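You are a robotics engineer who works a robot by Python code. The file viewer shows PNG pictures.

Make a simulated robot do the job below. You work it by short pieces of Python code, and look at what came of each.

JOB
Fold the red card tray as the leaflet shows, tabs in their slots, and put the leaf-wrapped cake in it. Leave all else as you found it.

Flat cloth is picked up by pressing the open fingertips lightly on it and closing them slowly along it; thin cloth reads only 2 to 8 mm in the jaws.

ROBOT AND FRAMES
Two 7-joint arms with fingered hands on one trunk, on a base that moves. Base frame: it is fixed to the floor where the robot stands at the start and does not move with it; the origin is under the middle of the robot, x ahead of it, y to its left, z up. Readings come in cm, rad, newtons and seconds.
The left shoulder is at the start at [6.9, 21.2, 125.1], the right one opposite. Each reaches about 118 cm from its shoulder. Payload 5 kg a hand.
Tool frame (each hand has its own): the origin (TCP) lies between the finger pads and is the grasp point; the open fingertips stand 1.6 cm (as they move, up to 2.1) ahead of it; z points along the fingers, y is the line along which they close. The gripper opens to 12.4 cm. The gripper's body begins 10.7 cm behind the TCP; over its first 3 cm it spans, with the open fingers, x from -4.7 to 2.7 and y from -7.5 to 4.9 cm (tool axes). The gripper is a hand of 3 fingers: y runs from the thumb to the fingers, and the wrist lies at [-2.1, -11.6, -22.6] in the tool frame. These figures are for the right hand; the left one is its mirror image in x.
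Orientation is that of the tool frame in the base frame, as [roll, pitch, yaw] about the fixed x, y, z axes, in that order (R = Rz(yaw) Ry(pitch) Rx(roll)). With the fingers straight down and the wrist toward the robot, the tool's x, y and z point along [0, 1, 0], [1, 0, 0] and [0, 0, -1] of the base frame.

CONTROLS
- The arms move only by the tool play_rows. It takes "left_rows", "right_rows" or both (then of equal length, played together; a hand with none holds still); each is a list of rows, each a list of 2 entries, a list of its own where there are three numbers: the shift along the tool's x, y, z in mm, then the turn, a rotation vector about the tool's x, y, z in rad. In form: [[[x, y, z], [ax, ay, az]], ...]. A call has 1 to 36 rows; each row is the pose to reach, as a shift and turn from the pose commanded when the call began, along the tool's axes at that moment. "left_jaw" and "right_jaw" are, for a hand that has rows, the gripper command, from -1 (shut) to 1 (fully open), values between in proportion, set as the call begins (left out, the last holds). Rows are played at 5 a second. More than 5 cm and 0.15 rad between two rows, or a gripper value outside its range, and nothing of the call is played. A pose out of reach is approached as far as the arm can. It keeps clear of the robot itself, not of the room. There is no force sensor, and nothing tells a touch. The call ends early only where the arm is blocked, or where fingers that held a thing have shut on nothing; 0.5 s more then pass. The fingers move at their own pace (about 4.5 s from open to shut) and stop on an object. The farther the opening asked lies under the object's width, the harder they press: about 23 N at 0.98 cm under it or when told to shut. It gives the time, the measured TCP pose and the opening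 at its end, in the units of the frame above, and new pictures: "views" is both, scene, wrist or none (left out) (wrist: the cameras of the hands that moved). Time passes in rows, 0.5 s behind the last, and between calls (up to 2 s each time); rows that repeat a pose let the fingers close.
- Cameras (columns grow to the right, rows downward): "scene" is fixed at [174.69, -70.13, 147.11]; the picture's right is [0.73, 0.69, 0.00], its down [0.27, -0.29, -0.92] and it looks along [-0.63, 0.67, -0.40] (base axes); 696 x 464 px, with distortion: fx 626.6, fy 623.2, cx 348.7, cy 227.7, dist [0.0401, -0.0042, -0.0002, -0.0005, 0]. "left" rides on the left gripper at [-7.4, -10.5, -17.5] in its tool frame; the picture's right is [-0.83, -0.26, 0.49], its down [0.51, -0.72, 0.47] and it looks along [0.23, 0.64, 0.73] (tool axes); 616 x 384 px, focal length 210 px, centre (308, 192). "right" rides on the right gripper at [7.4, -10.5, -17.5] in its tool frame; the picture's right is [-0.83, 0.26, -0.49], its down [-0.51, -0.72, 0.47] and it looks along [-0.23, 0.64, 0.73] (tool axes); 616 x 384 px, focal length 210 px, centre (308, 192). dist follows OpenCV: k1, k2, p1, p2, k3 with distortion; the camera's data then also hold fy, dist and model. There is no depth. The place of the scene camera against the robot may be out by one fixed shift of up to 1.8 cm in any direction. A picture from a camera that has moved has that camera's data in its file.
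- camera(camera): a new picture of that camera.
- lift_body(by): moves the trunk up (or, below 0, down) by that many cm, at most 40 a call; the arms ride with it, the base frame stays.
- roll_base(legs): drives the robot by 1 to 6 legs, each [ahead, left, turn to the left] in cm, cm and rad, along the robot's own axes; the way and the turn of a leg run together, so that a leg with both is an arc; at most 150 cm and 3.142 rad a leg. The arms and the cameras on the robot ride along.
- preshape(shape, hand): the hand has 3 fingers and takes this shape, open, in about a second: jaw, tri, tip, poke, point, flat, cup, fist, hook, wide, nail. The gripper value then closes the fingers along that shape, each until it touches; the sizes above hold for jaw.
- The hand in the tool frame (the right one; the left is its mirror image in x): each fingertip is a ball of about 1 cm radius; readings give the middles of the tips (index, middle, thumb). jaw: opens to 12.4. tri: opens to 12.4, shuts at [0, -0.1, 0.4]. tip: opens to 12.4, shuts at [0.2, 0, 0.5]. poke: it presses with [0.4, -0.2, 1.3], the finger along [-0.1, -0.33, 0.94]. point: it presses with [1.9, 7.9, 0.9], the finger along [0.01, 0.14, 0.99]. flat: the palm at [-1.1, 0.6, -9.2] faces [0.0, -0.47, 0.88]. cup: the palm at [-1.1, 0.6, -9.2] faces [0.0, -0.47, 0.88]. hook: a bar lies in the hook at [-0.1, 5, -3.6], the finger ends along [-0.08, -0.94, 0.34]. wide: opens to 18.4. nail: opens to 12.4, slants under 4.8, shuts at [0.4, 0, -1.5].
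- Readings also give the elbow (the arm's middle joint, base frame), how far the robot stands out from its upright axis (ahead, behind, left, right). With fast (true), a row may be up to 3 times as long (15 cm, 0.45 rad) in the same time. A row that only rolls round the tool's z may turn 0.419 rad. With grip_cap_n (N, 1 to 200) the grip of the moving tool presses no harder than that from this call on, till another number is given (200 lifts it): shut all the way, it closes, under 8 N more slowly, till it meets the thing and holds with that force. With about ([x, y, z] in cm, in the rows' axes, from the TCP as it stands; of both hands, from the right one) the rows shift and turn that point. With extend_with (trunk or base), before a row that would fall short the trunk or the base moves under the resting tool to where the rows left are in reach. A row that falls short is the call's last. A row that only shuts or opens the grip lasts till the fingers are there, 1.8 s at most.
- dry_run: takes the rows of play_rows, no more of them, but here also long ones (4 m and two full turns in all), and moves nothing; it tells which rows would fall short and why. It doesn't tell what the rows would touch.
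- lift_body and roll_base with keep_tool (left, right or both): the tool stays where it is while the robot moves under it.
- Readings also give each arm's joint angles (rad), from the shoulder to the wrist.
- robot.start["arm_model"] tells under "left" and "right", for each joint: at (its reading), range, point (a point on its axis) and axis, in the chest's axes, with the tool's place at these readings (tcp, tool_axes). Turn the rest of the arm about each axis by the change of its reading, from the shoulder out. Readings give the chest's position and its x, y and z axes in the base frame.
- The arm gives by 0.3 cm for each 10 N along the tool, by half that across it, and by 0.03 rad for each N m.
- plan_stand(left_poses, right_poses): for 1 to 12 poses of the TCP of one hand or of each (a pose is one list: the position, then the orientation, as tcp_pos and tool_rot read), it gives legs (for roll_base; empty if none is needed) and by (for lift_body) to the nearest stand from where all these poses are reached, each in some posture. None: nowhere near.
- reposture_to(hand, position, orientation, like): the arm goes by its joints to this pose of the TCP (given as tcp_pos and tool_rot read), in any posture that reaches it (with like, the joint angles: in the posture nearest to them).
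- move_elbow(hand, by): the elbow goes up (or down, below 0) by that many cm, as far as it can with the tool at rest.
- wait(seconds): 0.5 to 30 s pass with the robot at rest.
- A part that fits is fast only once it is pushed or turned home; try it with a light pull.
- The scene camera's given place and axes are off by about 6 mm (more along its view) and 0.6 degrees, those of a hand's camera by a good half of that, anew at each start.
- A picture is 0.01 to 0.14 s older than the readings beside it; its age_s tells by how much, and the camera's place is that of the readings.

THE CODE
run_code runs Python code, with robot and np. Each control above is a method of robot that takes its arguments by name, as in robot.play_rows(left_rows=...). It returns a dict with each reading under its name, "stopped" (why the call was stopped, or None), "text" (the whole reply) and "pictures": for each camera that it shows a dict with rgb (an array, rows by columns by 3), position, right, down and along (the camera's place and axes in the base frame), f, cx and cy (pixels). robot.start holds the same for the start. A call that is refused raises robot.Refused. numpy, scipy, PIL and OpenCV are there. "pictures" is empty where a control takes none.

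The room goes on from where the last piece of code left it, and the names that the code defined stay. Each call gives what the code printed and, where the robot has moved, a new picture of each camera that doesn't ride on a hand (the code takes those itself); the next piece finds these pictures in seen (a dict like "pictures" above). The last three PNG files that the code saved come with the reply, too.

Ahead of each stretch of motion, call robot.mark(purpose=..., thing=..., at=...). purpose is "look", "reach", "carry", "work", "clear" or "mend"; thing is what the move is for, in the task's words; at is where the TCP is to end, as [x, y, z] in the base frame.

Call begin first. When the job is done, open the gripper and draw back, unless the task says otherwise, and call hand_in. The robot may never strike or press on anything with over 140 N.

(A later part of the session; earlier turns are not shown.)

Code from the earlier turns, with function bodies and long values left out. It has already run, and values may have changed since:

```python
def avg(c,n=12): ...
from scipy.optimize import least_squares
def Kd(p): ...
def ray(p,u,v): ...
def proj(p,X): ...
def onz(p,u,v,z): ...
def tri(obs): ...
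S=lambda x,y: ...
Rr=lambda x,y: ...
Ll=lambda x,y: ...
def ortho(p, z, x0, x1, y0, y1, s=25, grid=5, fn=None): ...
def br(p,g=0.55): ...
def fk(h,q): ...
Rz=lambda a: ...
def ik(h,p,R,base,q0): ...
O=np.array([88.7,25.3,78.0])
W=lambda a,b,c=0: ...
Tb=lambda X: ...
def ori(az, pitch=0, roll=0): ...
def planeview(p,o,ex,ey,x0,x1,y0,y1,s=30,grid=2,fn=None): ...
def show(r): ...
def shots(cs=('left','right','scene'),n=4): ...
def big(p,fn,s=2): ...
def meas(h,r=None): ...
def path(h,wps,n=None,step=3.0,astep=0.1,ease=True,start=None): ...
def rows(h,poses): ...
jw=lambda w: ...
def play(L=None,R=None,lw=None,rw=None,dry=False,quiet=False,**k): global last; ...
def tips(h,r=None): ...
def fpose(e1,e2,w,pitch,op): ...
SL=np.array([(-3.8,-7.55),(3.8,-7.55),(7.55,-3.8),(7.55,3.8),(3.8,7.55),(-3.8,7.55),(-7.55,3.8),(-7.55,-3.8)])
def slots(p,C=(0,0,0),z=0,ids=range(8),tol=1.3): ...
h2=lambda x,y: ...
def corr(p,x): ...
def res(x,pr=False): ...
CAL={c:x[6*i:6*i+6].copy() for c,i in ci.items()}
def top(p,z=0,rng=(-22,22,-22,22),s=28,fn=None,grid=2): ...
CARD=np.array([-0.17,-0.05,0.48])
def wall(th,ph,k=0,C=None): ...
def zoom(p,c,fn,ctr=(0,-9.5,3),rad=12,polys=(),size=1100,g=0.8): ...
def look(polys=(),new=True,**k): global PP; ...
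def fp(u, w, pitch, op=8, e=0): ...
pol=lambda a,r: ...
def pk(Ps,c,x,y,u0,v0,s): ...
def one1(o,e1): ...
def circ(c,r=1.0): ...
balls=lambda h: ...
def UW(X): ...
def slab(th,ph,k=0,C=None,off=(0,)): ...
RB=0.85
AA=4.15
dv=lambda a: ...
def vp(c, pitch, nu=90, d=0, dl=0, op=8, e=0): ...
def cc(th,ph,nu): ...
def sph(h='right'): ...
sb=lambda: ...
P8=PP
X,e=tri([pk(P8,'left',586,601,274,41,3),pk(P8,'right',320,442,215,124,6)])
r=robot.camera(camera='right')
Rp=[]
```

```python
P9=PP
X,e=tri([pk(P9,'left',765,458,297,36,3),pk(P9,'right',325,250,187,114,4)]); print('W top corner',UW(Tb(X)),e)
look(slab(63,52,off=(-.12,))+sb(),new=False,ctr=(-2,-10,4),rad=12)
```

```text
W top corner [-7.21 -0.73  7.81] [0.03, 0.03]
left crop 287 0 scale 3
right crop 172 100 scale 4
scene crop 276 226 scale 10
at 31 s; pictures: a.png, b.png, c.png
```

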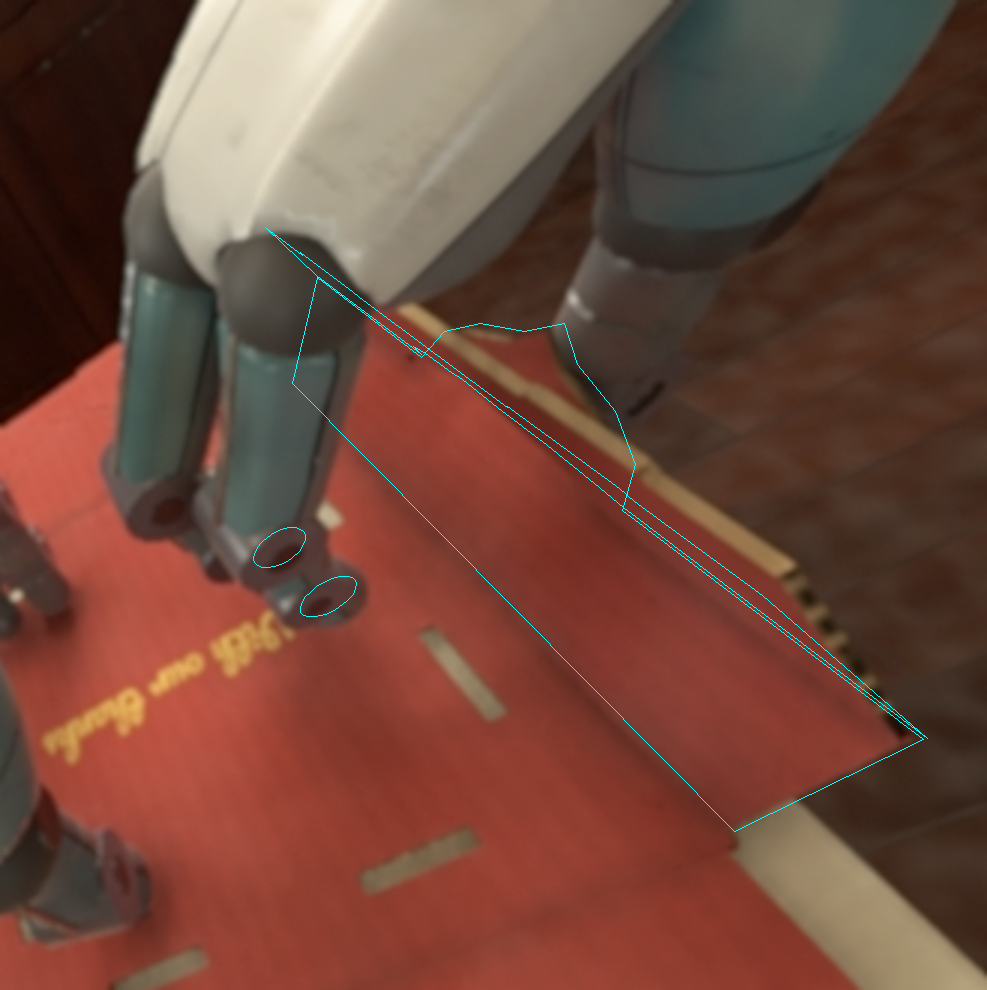

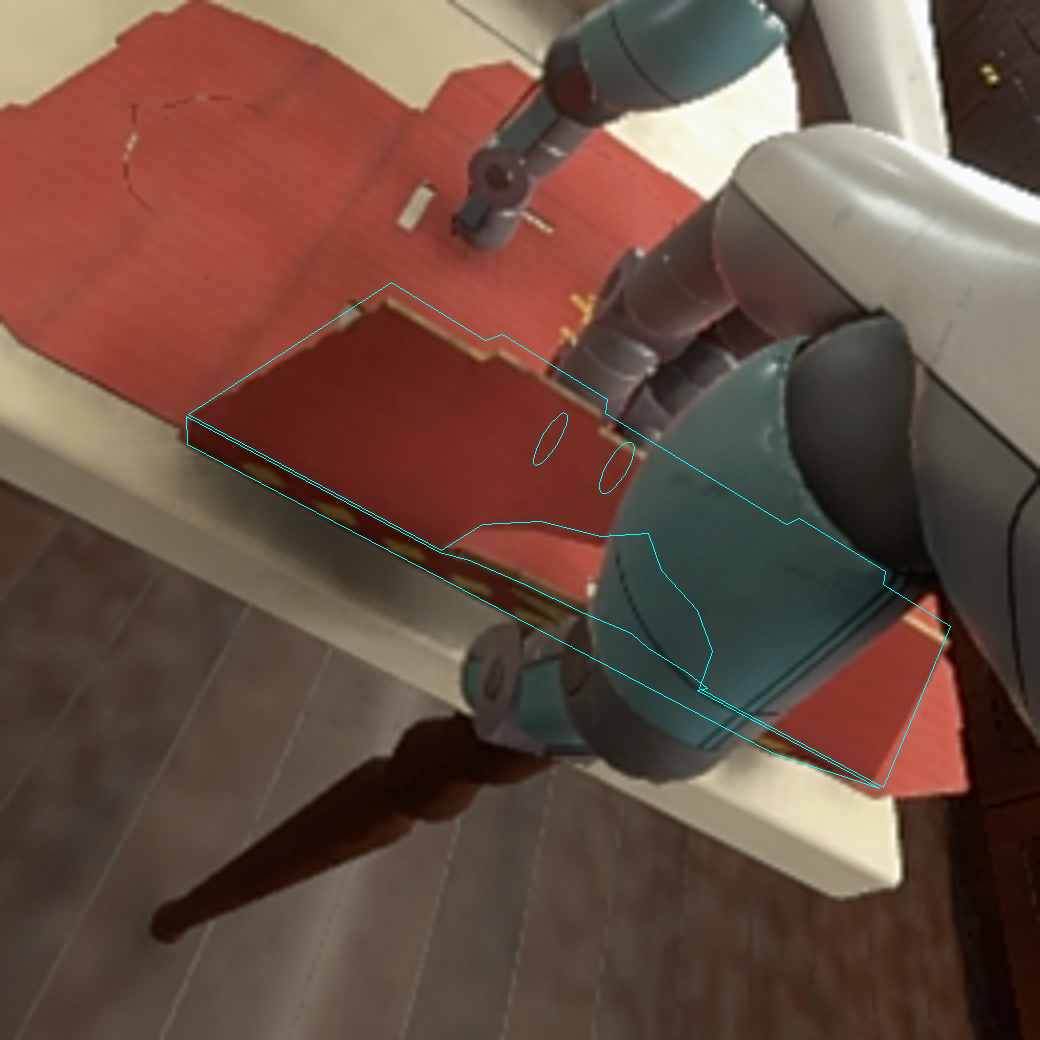

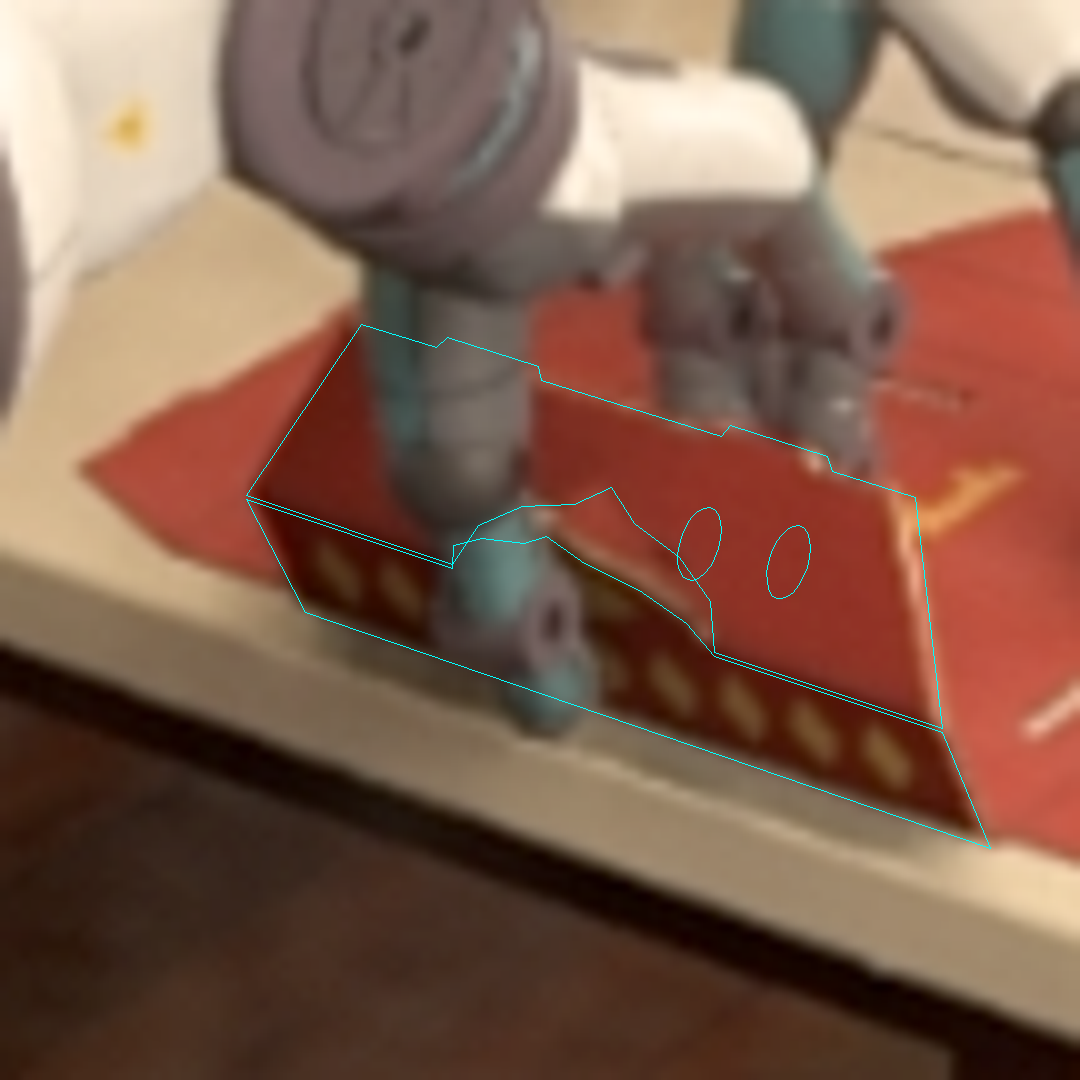

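```python
def fc(th,ph,s): return AA*dv(th)+s*dv(th+ph)+(RB+.12)*dv(th+ph-90)
Rp=path('right',[vp(c,pt,op=4.8) for c,pt in [((1.9,6.8),12),((0.5,9.2),18),((-1.2,9.3),24),((-1.9,8.4),26)]],step=2.0)
Rq=path('right',[vp(fc(th,ph,s),pt,op=4.8) for th,ph,s,pt in [(66,48,4.45,26),(80,63,4.15,24),(90,85,3.85,19),(92,105,3.65,14),(89,124,3.5,8)]],step=1.2,start=Rp[-1])
robot.mark(purpose='mend',thing='red card tray, first wall',at=Rq[-1][0].tolist())
print(len(Rp),len(Rq))
play(R=Rp+Rq); print([UW(c) for c in sph()],UW(tips('right')[2]))
look(slab(89,124,off=(-.12,))+sb()+wall(0,0)[2:],ctr=(-2,-9,3),rad=11)
```

```text
6 9
stopped None t 35.0
left T [0.13 3.45 1.82] err [ 0.13 -0.05  0.52] aerr [ 0.1  0.4 -0.2] w 8.79 elb [-54.6   -3.85  20.94] q [0.833, 0.333, -0.634, 1.381, 0.712, -1.068, -0.199] 
   tips [[-0.84, 5.43, 0.54], [1.51, 5.45, 0.45], [0.03, -5.48, 0.31]] T [[5.56, 2.59, 1.32], [5.59, 4.94, 1.41], [-5.35, 3.51, 1.47]]
right T [-0.47 -9.84  3.5 ] err [-0.07 -0.06  0.02] aerr [ 0.2 -0.1  0. ] w 4.62 elb [ -5.44 -68.16  25.09] q [0.848, 0.602, -0.922, 1.649, 0.948, -0.822, -0.162] 
   tips [[0.81, 3.36, 0.46], [-1.5, 3.38, 0.55], [0.05, -3.4, 0.44]] T [[-1.32, -6.46, 3.52], [0.99, -6.4, 3.44], [-0.49, -13.14, 2.58]]
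[array([-1.2 ,  3.33,  3.18]), array([1.11, 3.36, 3.1 ])] [-0.43 -3.59  2.58]
left crop 297 36 scale 3
right crop 190 116 scale 5
scene crop 284 233 scale 11
at 35 s; pictures: scene, a.png, b.png, c.png
```

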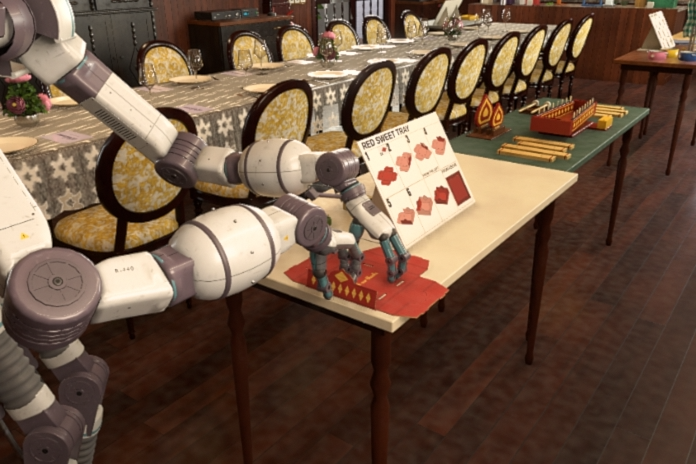

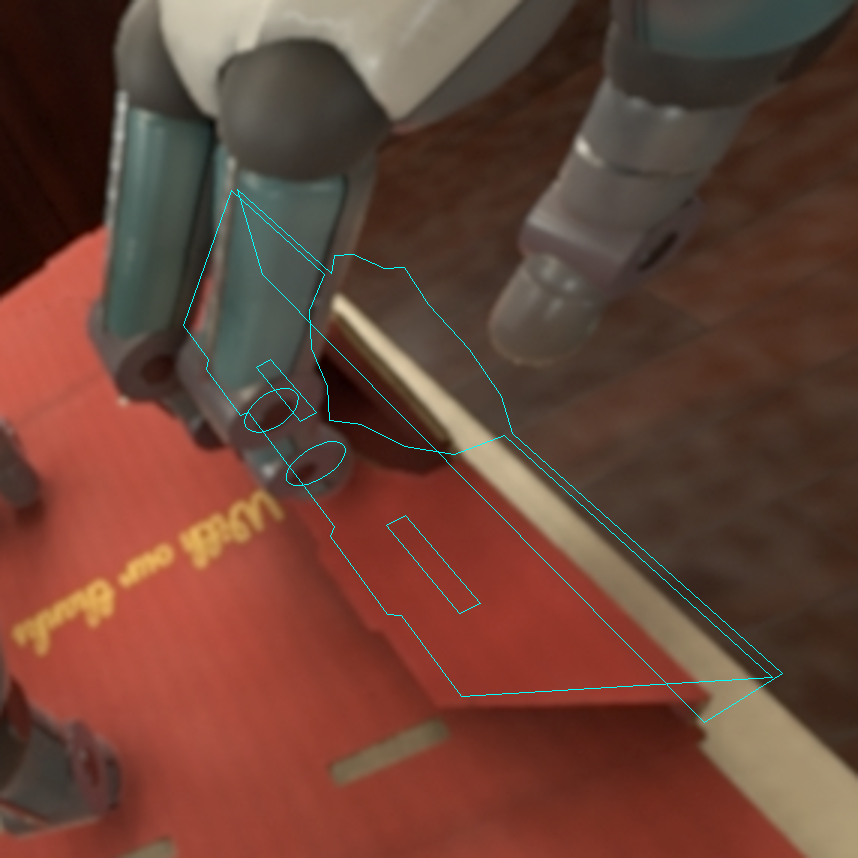

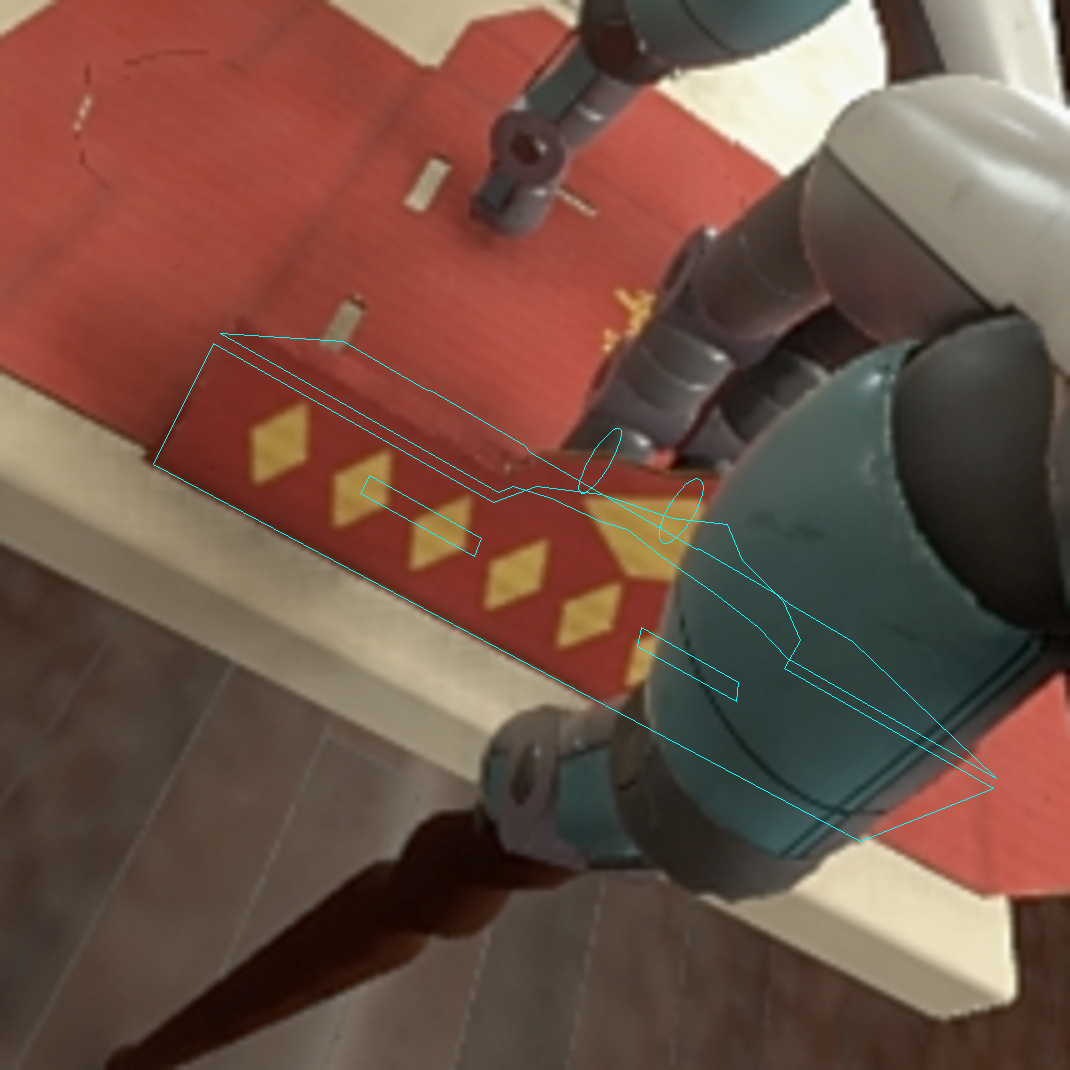

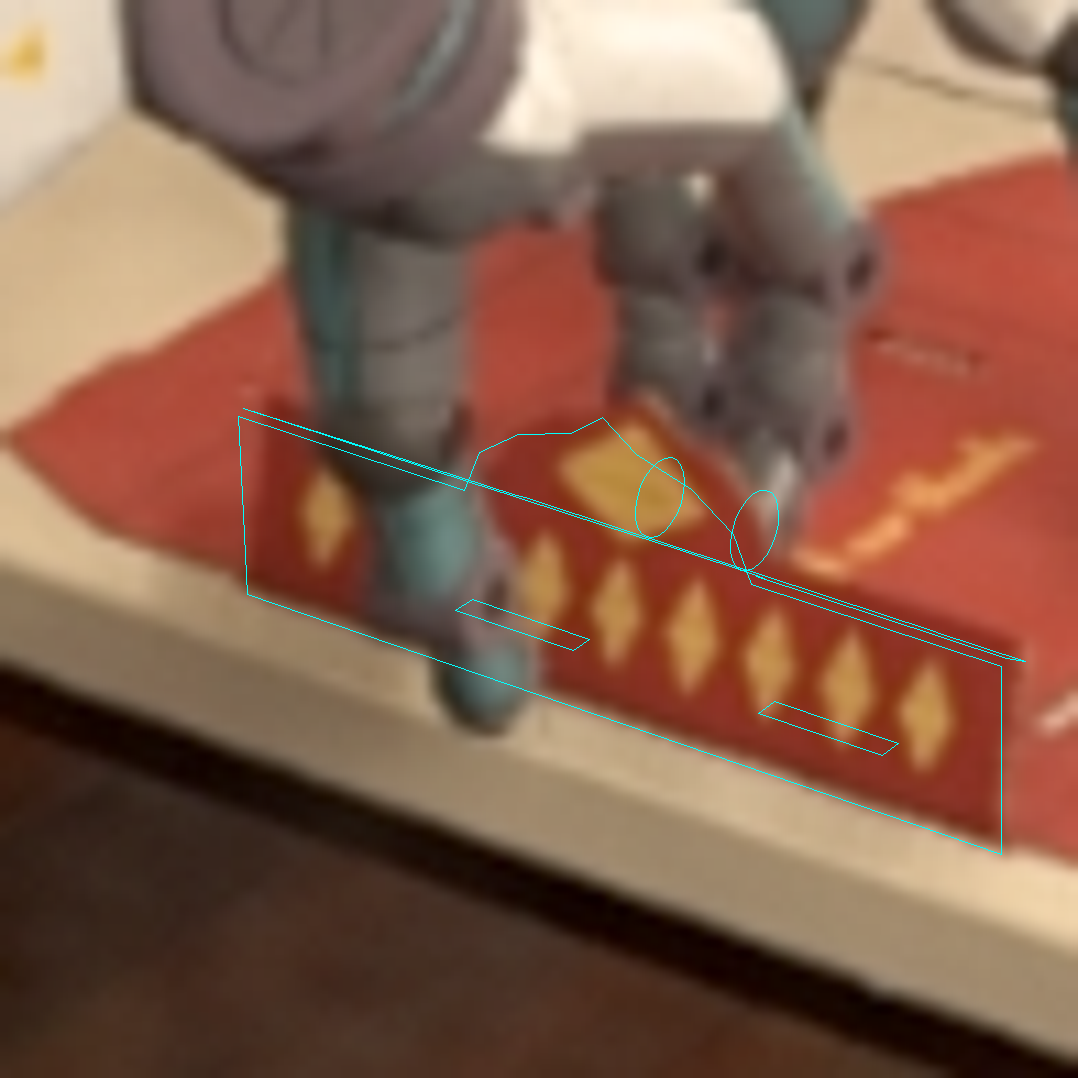

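```python
def tp(u,w,pitch=0,e=-0.3):
    c=CARD[:2]+Rz(CARD[2])[:2,:2]@np.array([e,-9.5+u]); return W(c[0],c[1],w),ori(90+CARD[2],pitch)
Rp=path('right',[tp(0.6,2.85,-2)],n=5,ease=False)
robot.mark(purpose='work',thing='red card tray, tabs of the first wall',at=Rp[-1][0].tolist())
play(R=Rp,rw=2.1); print([UW(c) for c in tips('right')])
look(slab(92,147,off=(-.12,))+wall(0,0)[2:],ctr=(-2,-9,2),rad=10)
```

```text
stopped None t 36.5
left T [0.14 3.45 1.82] err [ 0.14 -0.05  0.52] aerr [ 0.1  0.4 -0.2] w 8.79 elb [-54.6   -3.85  20.94] q [0.833, 0.333, -0.634, 1.381, 0.712, -1.07, -0.199] 
   tips [[-0.84, 5.43, 0.54], [1.51, 5.45, 0.45], [0.03, -5.48, 0.31]] T [[5.57, 2.59, 1.32], [5.6, 4.94, 1.41], [-5.34, 3.5, 1.47]]
right T [-0.5  -9.04  2.86] err [-0.11 -0.09  0.01] aerr [-0.  -0.1 -0.1] w 3.09 elb [ -4.67 -63.42  25.82] q [0.935, 0.536, -0.974, 1.58, 0.918, -1.011, -0.11] 
   tips [[0.69, 2.2, 0.36], [-1.56, 2.61, 0.37], [0.14, -2.2, 0.27]] T [[-1.21, -6.86, 2.42], [1.04, -6.43, 2.4], [-0.63, -11.25, 2.67]]
[array([-1.09,  2.7 ,  2.42]), array([1.16, 3.11, 2.4 ]), array([-0.55, -1.69,  2.67])]
left crop 317 61 scale 4
right crop 196 132 scale 5
scene crop 288 241 scale 12
at 37 s; pictures: scene, a.png, b.png, c.png
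```

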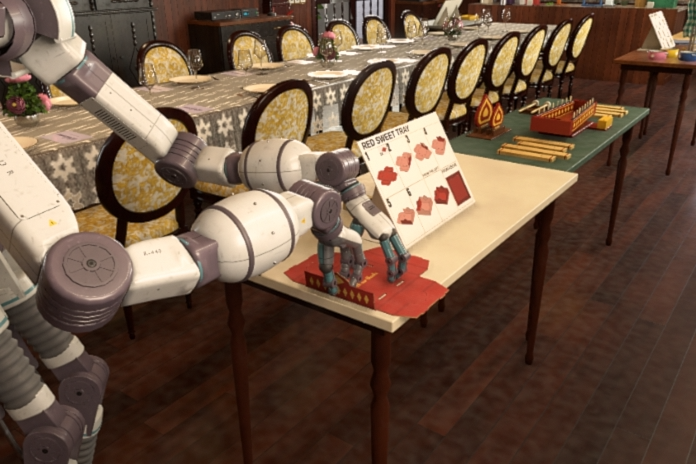

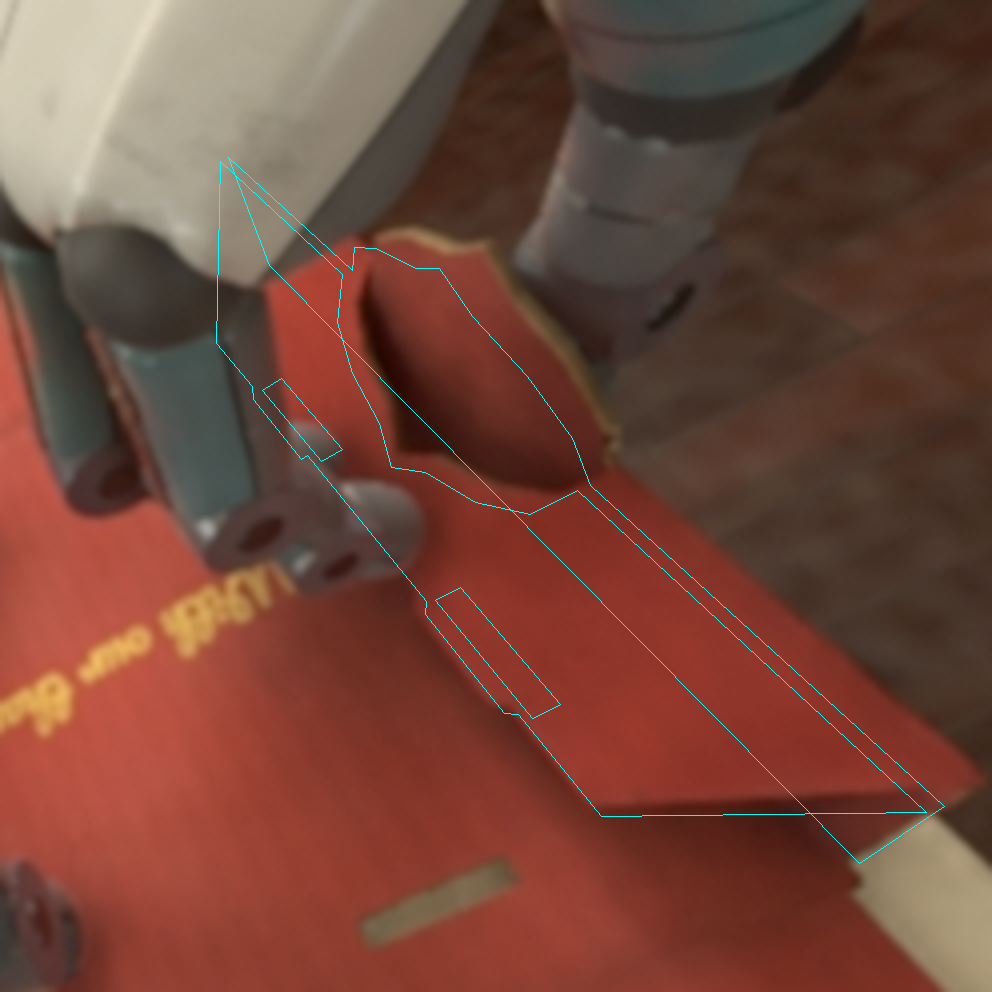

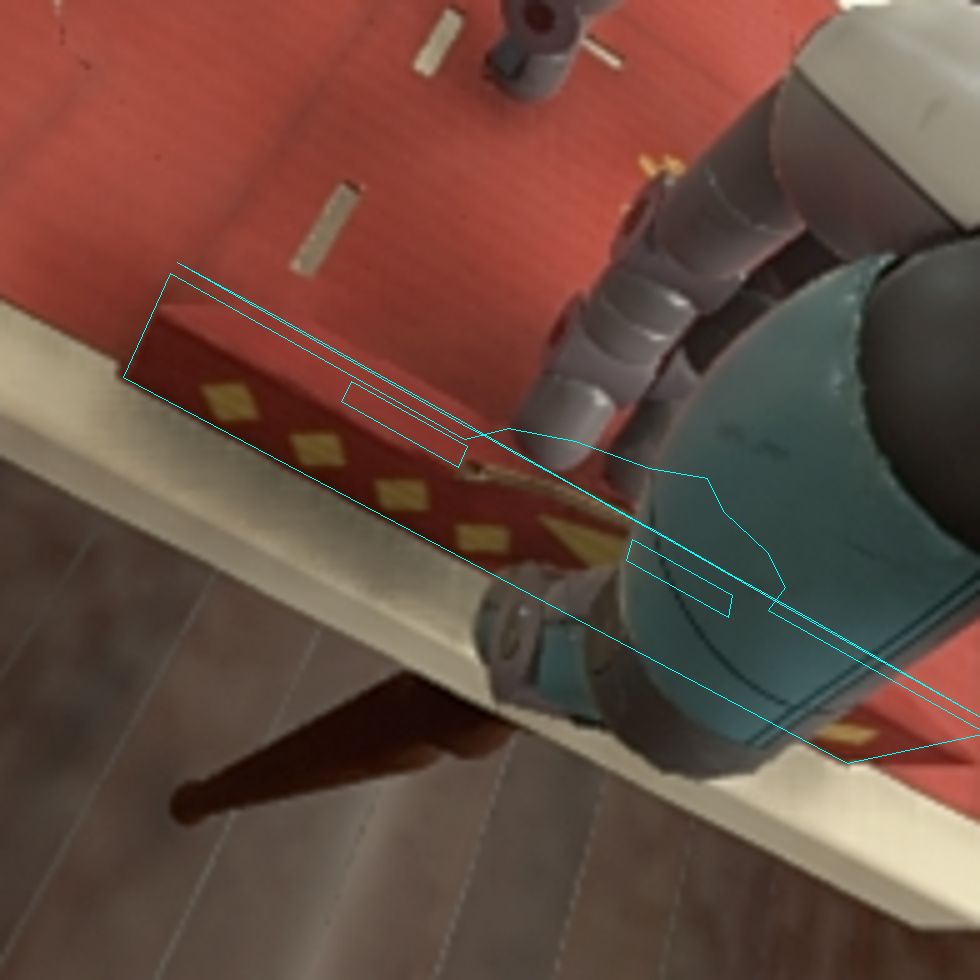

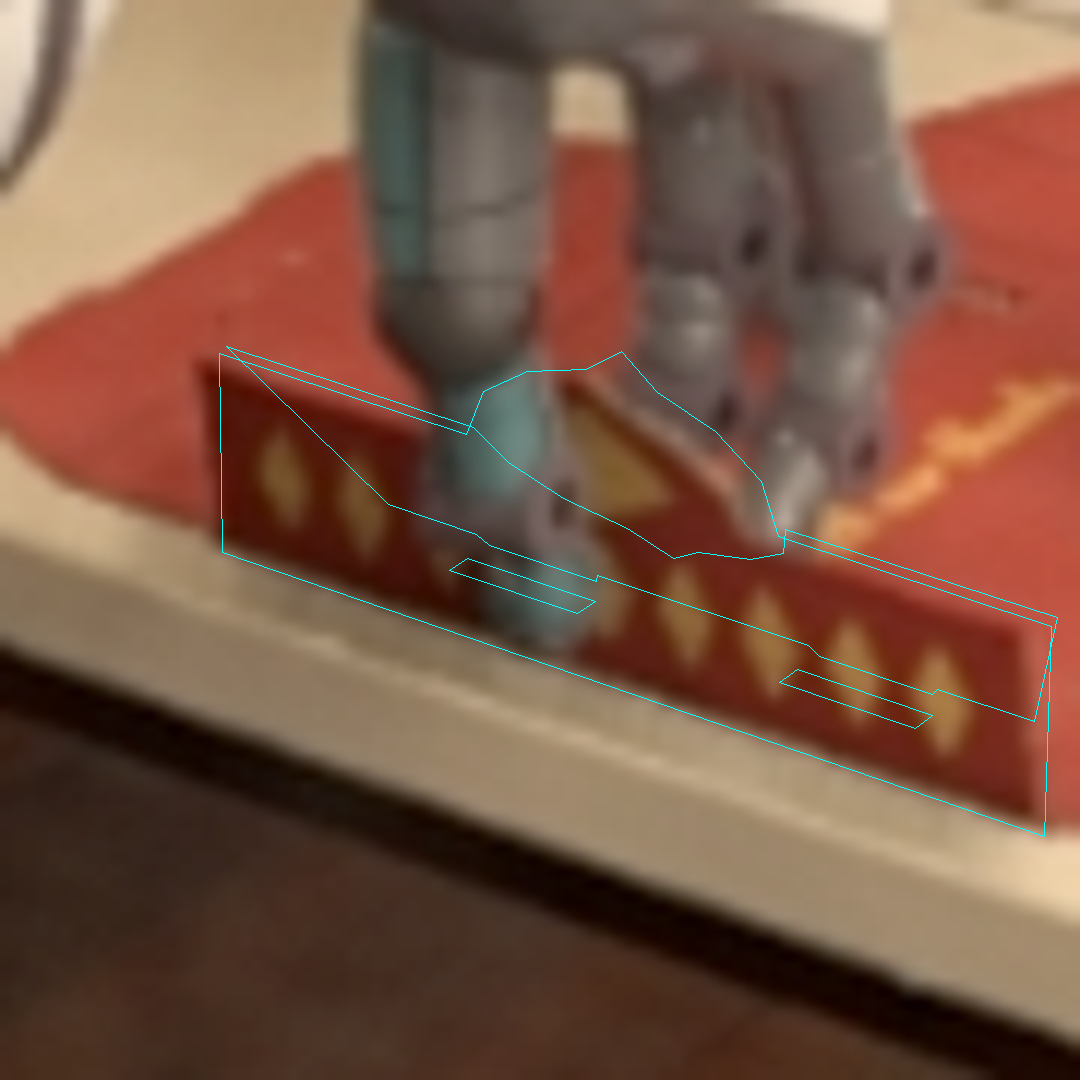

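```python
Rp=path('right',[tp(0.55,2.75,-3)],n=5,ease=False)
play(R=Rp,rw=1.0,grip_cap_n=12); print([UW(c) for c in tips('right')])
look(slab(90,154,off=(-.12,))+wall(0,0)[2:],ctr=(-3,-9,2),rad=8)
```

```text
stopped None t 38.1
left T [0.14 3.45 1.82] err [ 0.14 -0.05  0.52] aerr [ 0.1  0.4 -0.2] w 8.79 elb [-54.6   -3.85  20.94] q [0.831, 0.333, -0.634, 1.379, 0.712, -1.068, -0.199] 
   tips [[-0.84, 5.43, 0.54], [1.51, 5.45, 0.45], [0.03, -5.48, 0.31]] T [[5.57, 2.59, 1.32], [5.6, 4.94, 1.41], [-5.34, 3.5, 1.47]]
right T [-0.41 -9.16  2.81] err [-0.01 -0.16  0.06] aerr [ 0.1 -0.2 -0.2] w 1.81 elb [ -4.15 -63.35  26.4 ] q [0.948, 0.536, -0.99, 1.576, 0.915, -1.021, -0.098] 
   tips [[0.88, 1.49, 0.42], [-1.44, 1.78, 0.28], [0.05, -1.51, 0.2]] T [[-1.29, -7.7, 2.31], [1.02, -7.39, 2.45], [-0.45, -10.68, 2.69]]
[array([-1.19,  1.86,  2.31]), array([1.13, 2.15, 2.45]), array([-0.37, -1.13,  2.69])]
left crop 346 91 scale 5
right crop 206 144 scale 6
scene crop 295 250 scale 15
at 38 s; pictures: scene, a.png, b.png, c.png
```

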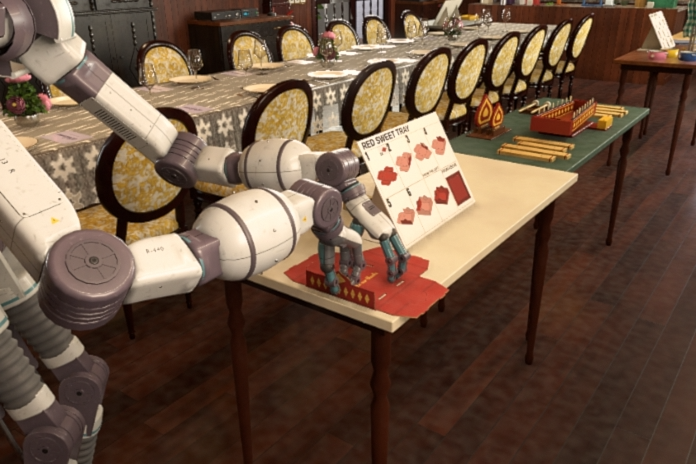

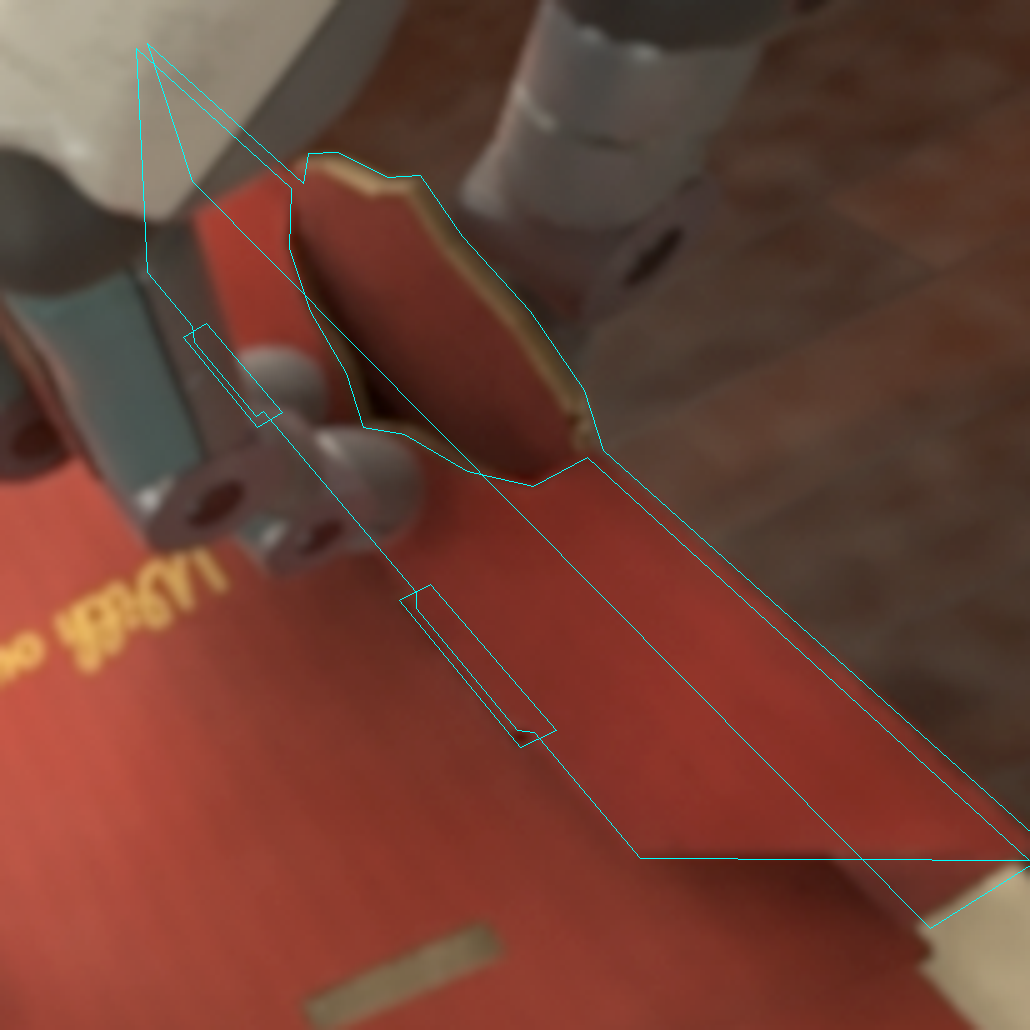

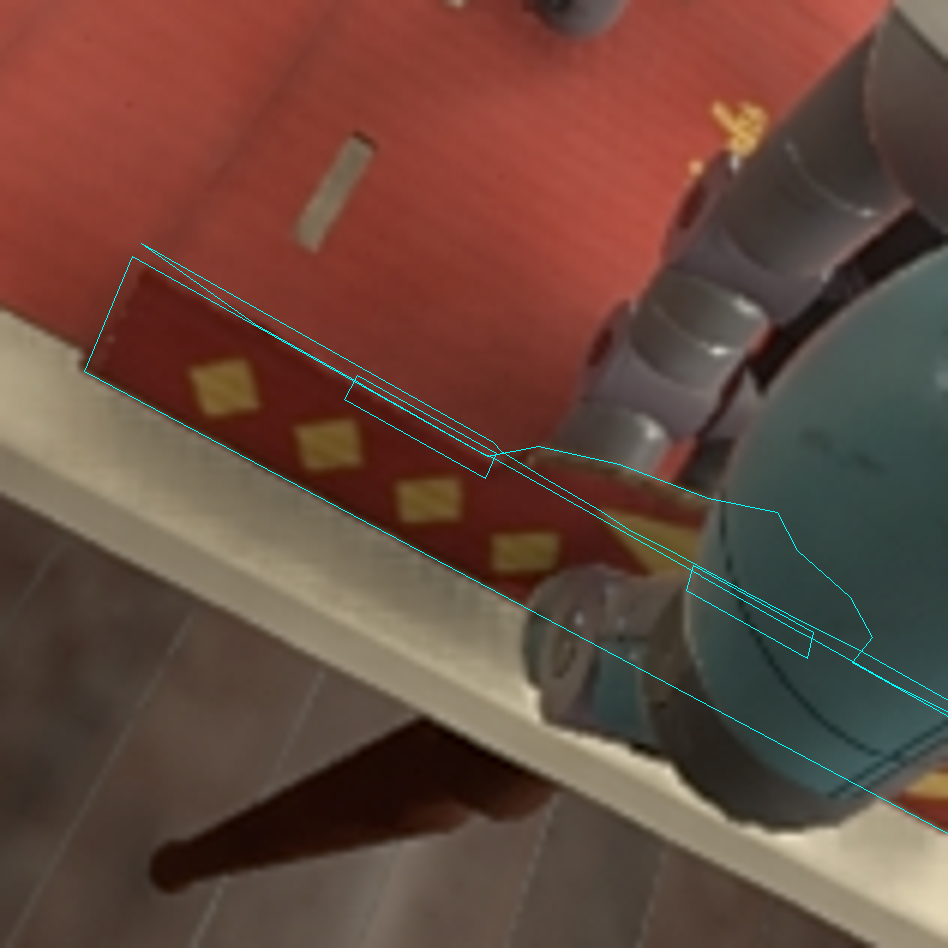

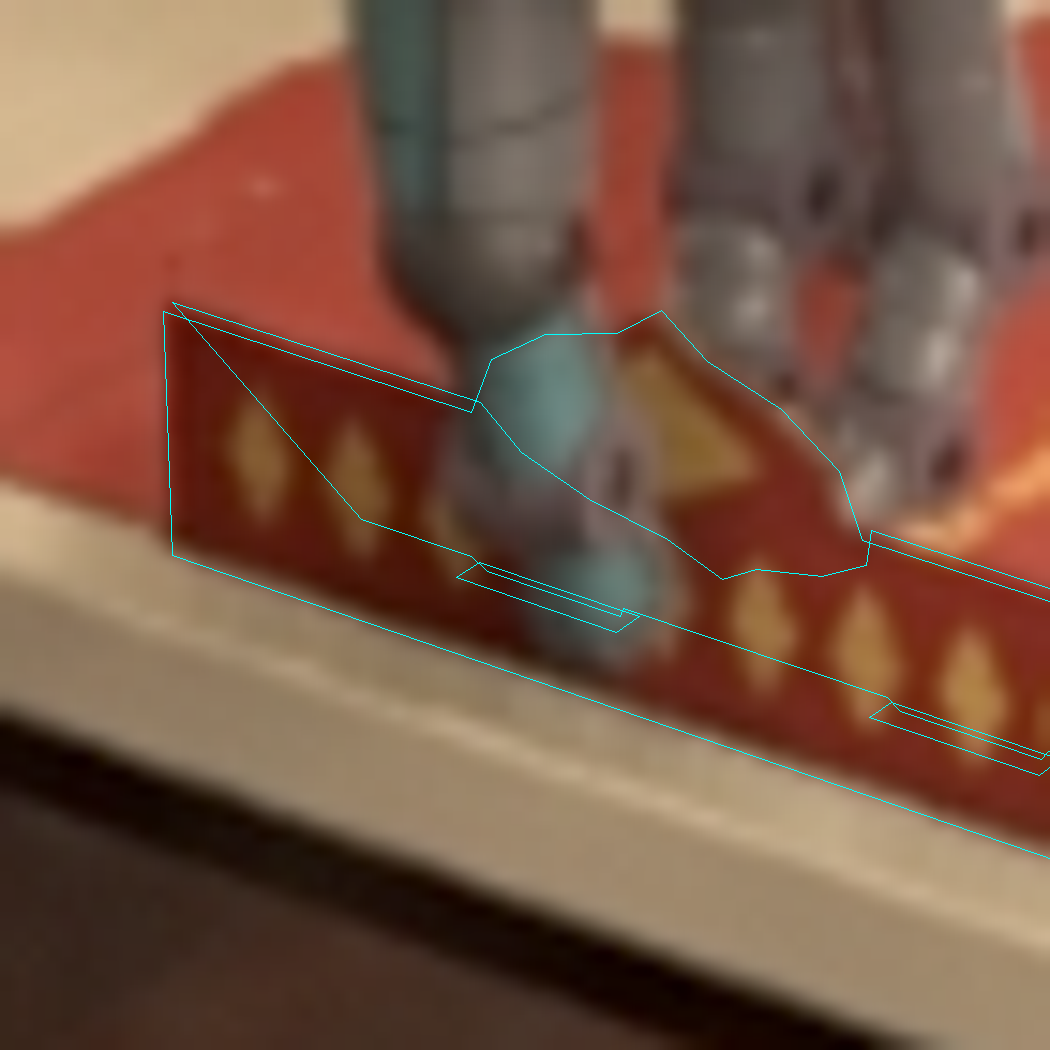

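```python
PA=PP
play(R=path('right',[tp(0.95,2.6,-3)],n=3,ease=False)); print([UW(c) for c in tips('right')])
PB=shots(('left',))
play(R=path('right',[tp(0.5,2.8,-3)],n=3,ease=False),rw=2.8); print([UW(c) for c in tips('right')])
look(slab(90,154,off=(-.12,))+wall(0,0)[2:],ctr=(-3,-9,2),rad=9)
zoom(PB['left'],'left','b.png',ctr=(-3,-9,2),rad=9,polys=slab(90,154,off=(-.12,)))
```

```text
stopped None t 39.2
left T [0.1  3.46 1.82] err [ 0.1  -0.04  0.52] aerr [ 0.3  0.3 -0.2] w 8.8 elb [-54.6   -3.85  20.94] q [0.831, 0.335, -0.634, 1.379, 0.712, -1.068, -0.201] 
   tips [[-0.84, 5.43, 0.54], [1.51, 5.45, 0.45], [0.09, -5.45, 0.29]] T [[5.53, 2.6, 1.32], [5.56, 4.95, 1.42], [-5.35, 3.56, 1.48]]
right T [-0.5  -8.82  2.76] err [-0.11 -0.22  0.16] aerr [-0.  -0.3 -0.1] w 1.53 elb [ -4.41 -62.93  26.32] q [0.951, 0.529, -0.991, 1.567, 0.915, -1.021, -0.099] 
   tips [[0.72, 1.27, 0.36], [-1.44, 1.52, 0.4], [0.11, -1.63, 0.35]] T [[-1.23, -7.57, 2.33], [0.93, -7.31, 2.29], [-0.6, -10.46, 2.5]]
[array([-1.12,  1.99,  2.33]), array([1.04, 2.23, 2.29]), array([-0.52, -0.91,  2.5 ])]
stopped None t 40.3
left T [0.12 3.48 1.82] err [ 0.12 -0.02  0.52] aerr [ 0.2  0.3 -0.3] w 8.8 elb [-54.6   -3.85  20.94] q [0.833, 0.335, -0.634, 1.381, 0.712, -1.068, -0.201] 
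   tips [[-0.84, 5.43, 0.54], [1.51, 5.45, 0.45], [0.09, -5.45, 0.29]] T [[5.55, 2.62, 1.32], [5.58, 4.97, 1.42], [-5.32, 3.6, 1.48]]
right T [-0.52 -9.02  2.68] err [-0.13  0.04 -0.12] aerr [-0.  -0.3 -0. ] w 2.72 elb [ -4.66 -63.41  26.48] q [0.948, 0.534, -0.99, 1.578, 0.915, -1.021, -0.098] 
   tips [[0.86, 2.34, 0.32], [-1.51, 2.21, 0.36], [-0.06, -2.3, 0.37]] T [[-1.4, -6.7, 2.23], [0.97, -6.82, 2.21], [-0.44, -11.33, 2.43]]
[array([-1.28,  2.86,  2.23]), array([1.09, 2.72, 2.21]), array([-0.36, -1.78,  2.43])]
left crop 335 77 scale 4
right crop 198 135 scale 6
scene crop 290 245 scale 13
left crop 335 78 scale 4
at 40 s; pictures: scene, a.png, c.png, b.png
```

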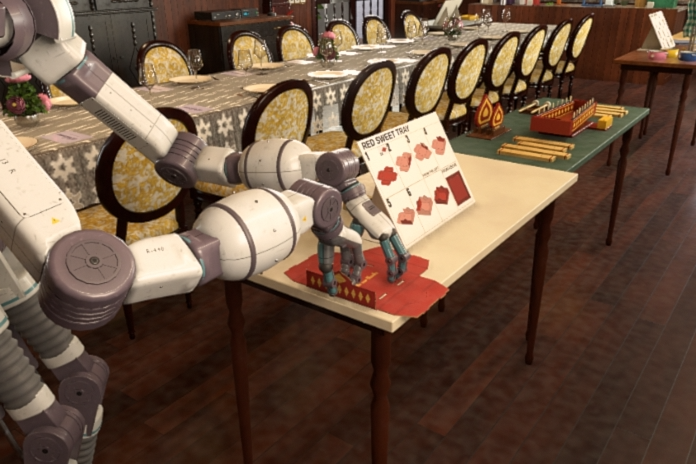

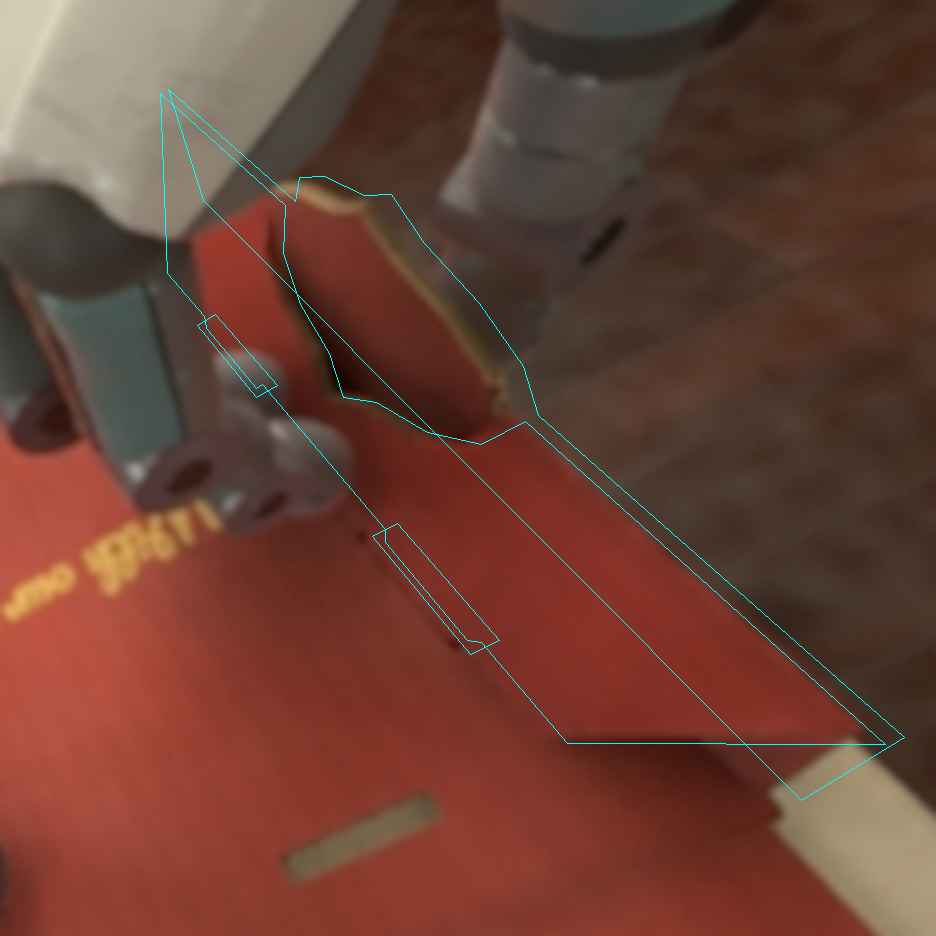

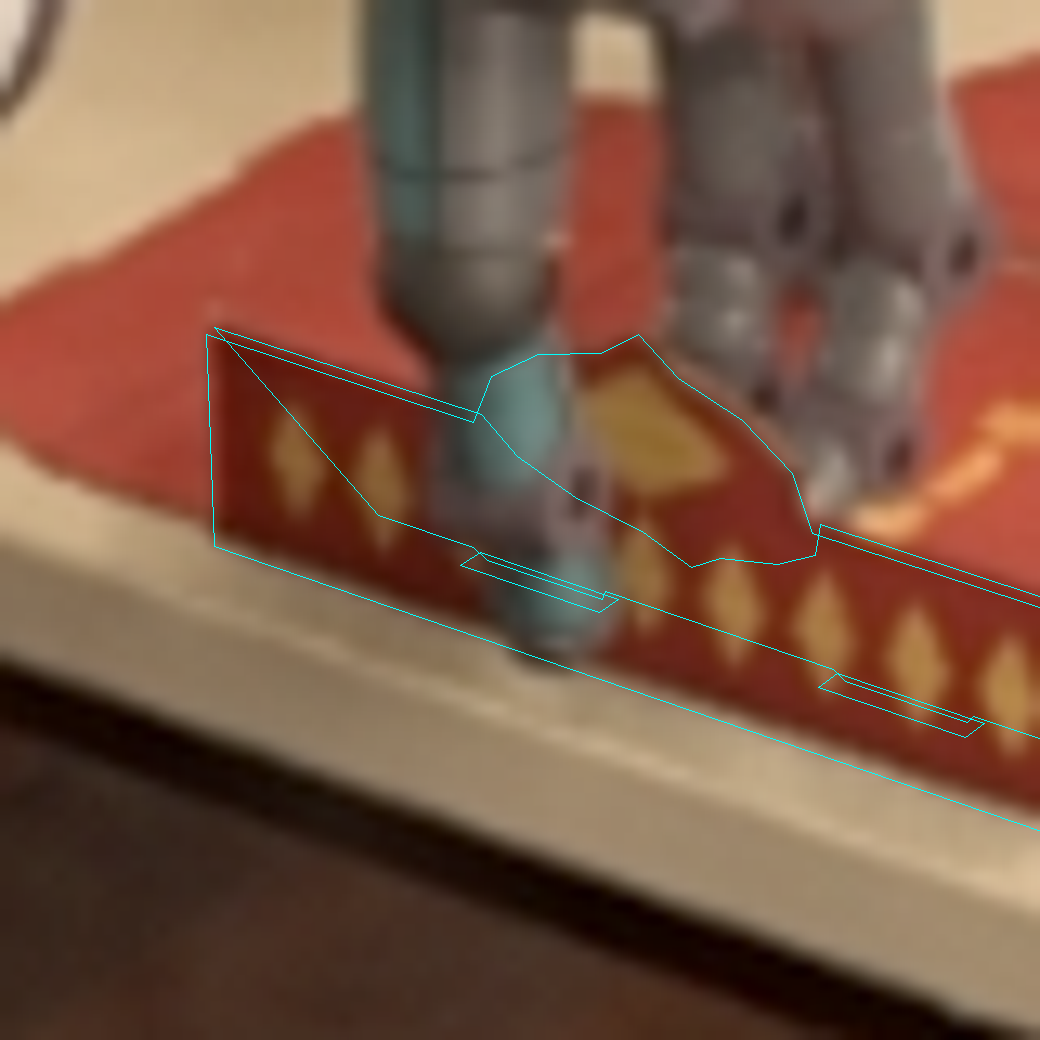

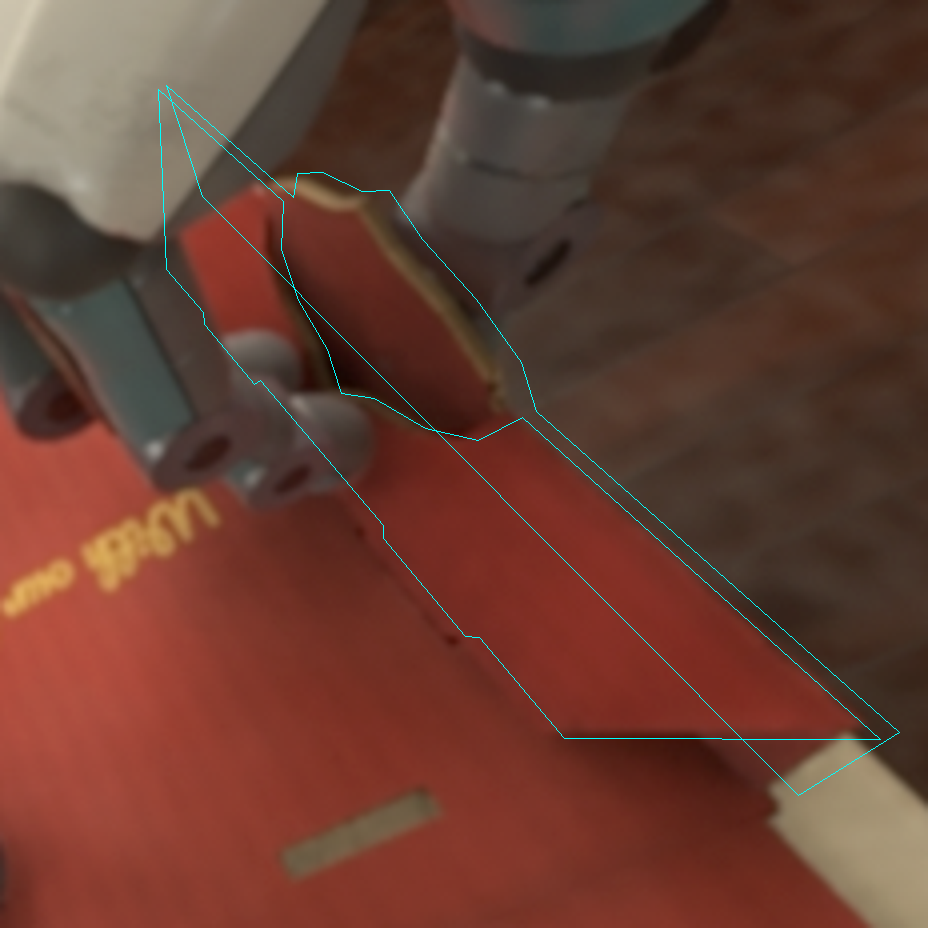

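```python
def fitcard(Ps,ids,C0,tol=0.9,pr=True):
    obs=[]
    for c,I in ids.items():
        q=corr(Ps[c],CAL[c])
        for i,uv in slots(q,C0,0.0,I,tol).items(): obs.append((c,i,Tb(onz(q,*uv,O[2]+0.03))[:2]))
    SLx=np.sign(SL)*np.where(abs(SL)>7,7.46,3.8)
    f=lambda x:np.ravel([x[:2]+Rz(x[2])[:2,:2]@SLx[i]-X for c,i,X in obs])
    s=least_squares(f,C0,loss='soft_l1',f_scale=0.1)
    if pr: print('card',s.x,[(c[0],i,tuple(e.round(2).tolist())) for (c,i,X),e in zip(obs,f(s.x).reshape(-1,2))])
    return s.x
CARD=fitcard(PP,{'left':[7],'right':[6,7]},CARD)
def cpose(x,y,w,az,C=None,pitch=.8):
    C=CARD if C is None else C; c=C[:2]+Rz(C[2])[:2,:2]@np.array([x,y]); return W(c[0],c[1],w),ori(az+C[2],pitch)
CARD=np.array([-0.17,0.15,0.3])
Rp=path('right',[tp(0.3,7.5,0),tp(-4,8.5,12),tp(-12,6,32),tp(-18,-2,52)],n=16)
Lp=path('left',[cpose(0,3.4,2.8,0)],n=4)
Lp+=path('left',[cpose(-3.5,0.3,2.8,90)],n=14,start=Lp[-1])
play(Lp,Rp,dry=True)
top(corr(PP['right'],CAL['right']),.12,fn='a.png')
```

```text
card [-0.18 -0.34  1.04] [('l', 7, (-0.02, -0.61)), ('r', 6, (-0.0, 0.18)), ('r', 7, (0.02, 0.01))]
every row is in reach
left fingertips at the last pose, as now bent (base frame): [[85.1, 30.7, 80.4], [82.8, 30.4, 80.5], [85.6, 19.7, 80.4]]
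right fingertips at the last pose, as now bent (base frame): [[90.8, -0.4, 77.5], [93.1, -0.1, 77.5], [92.0, -3.1, 74.0]]
at 40 s; pictures: scene, a.png
```

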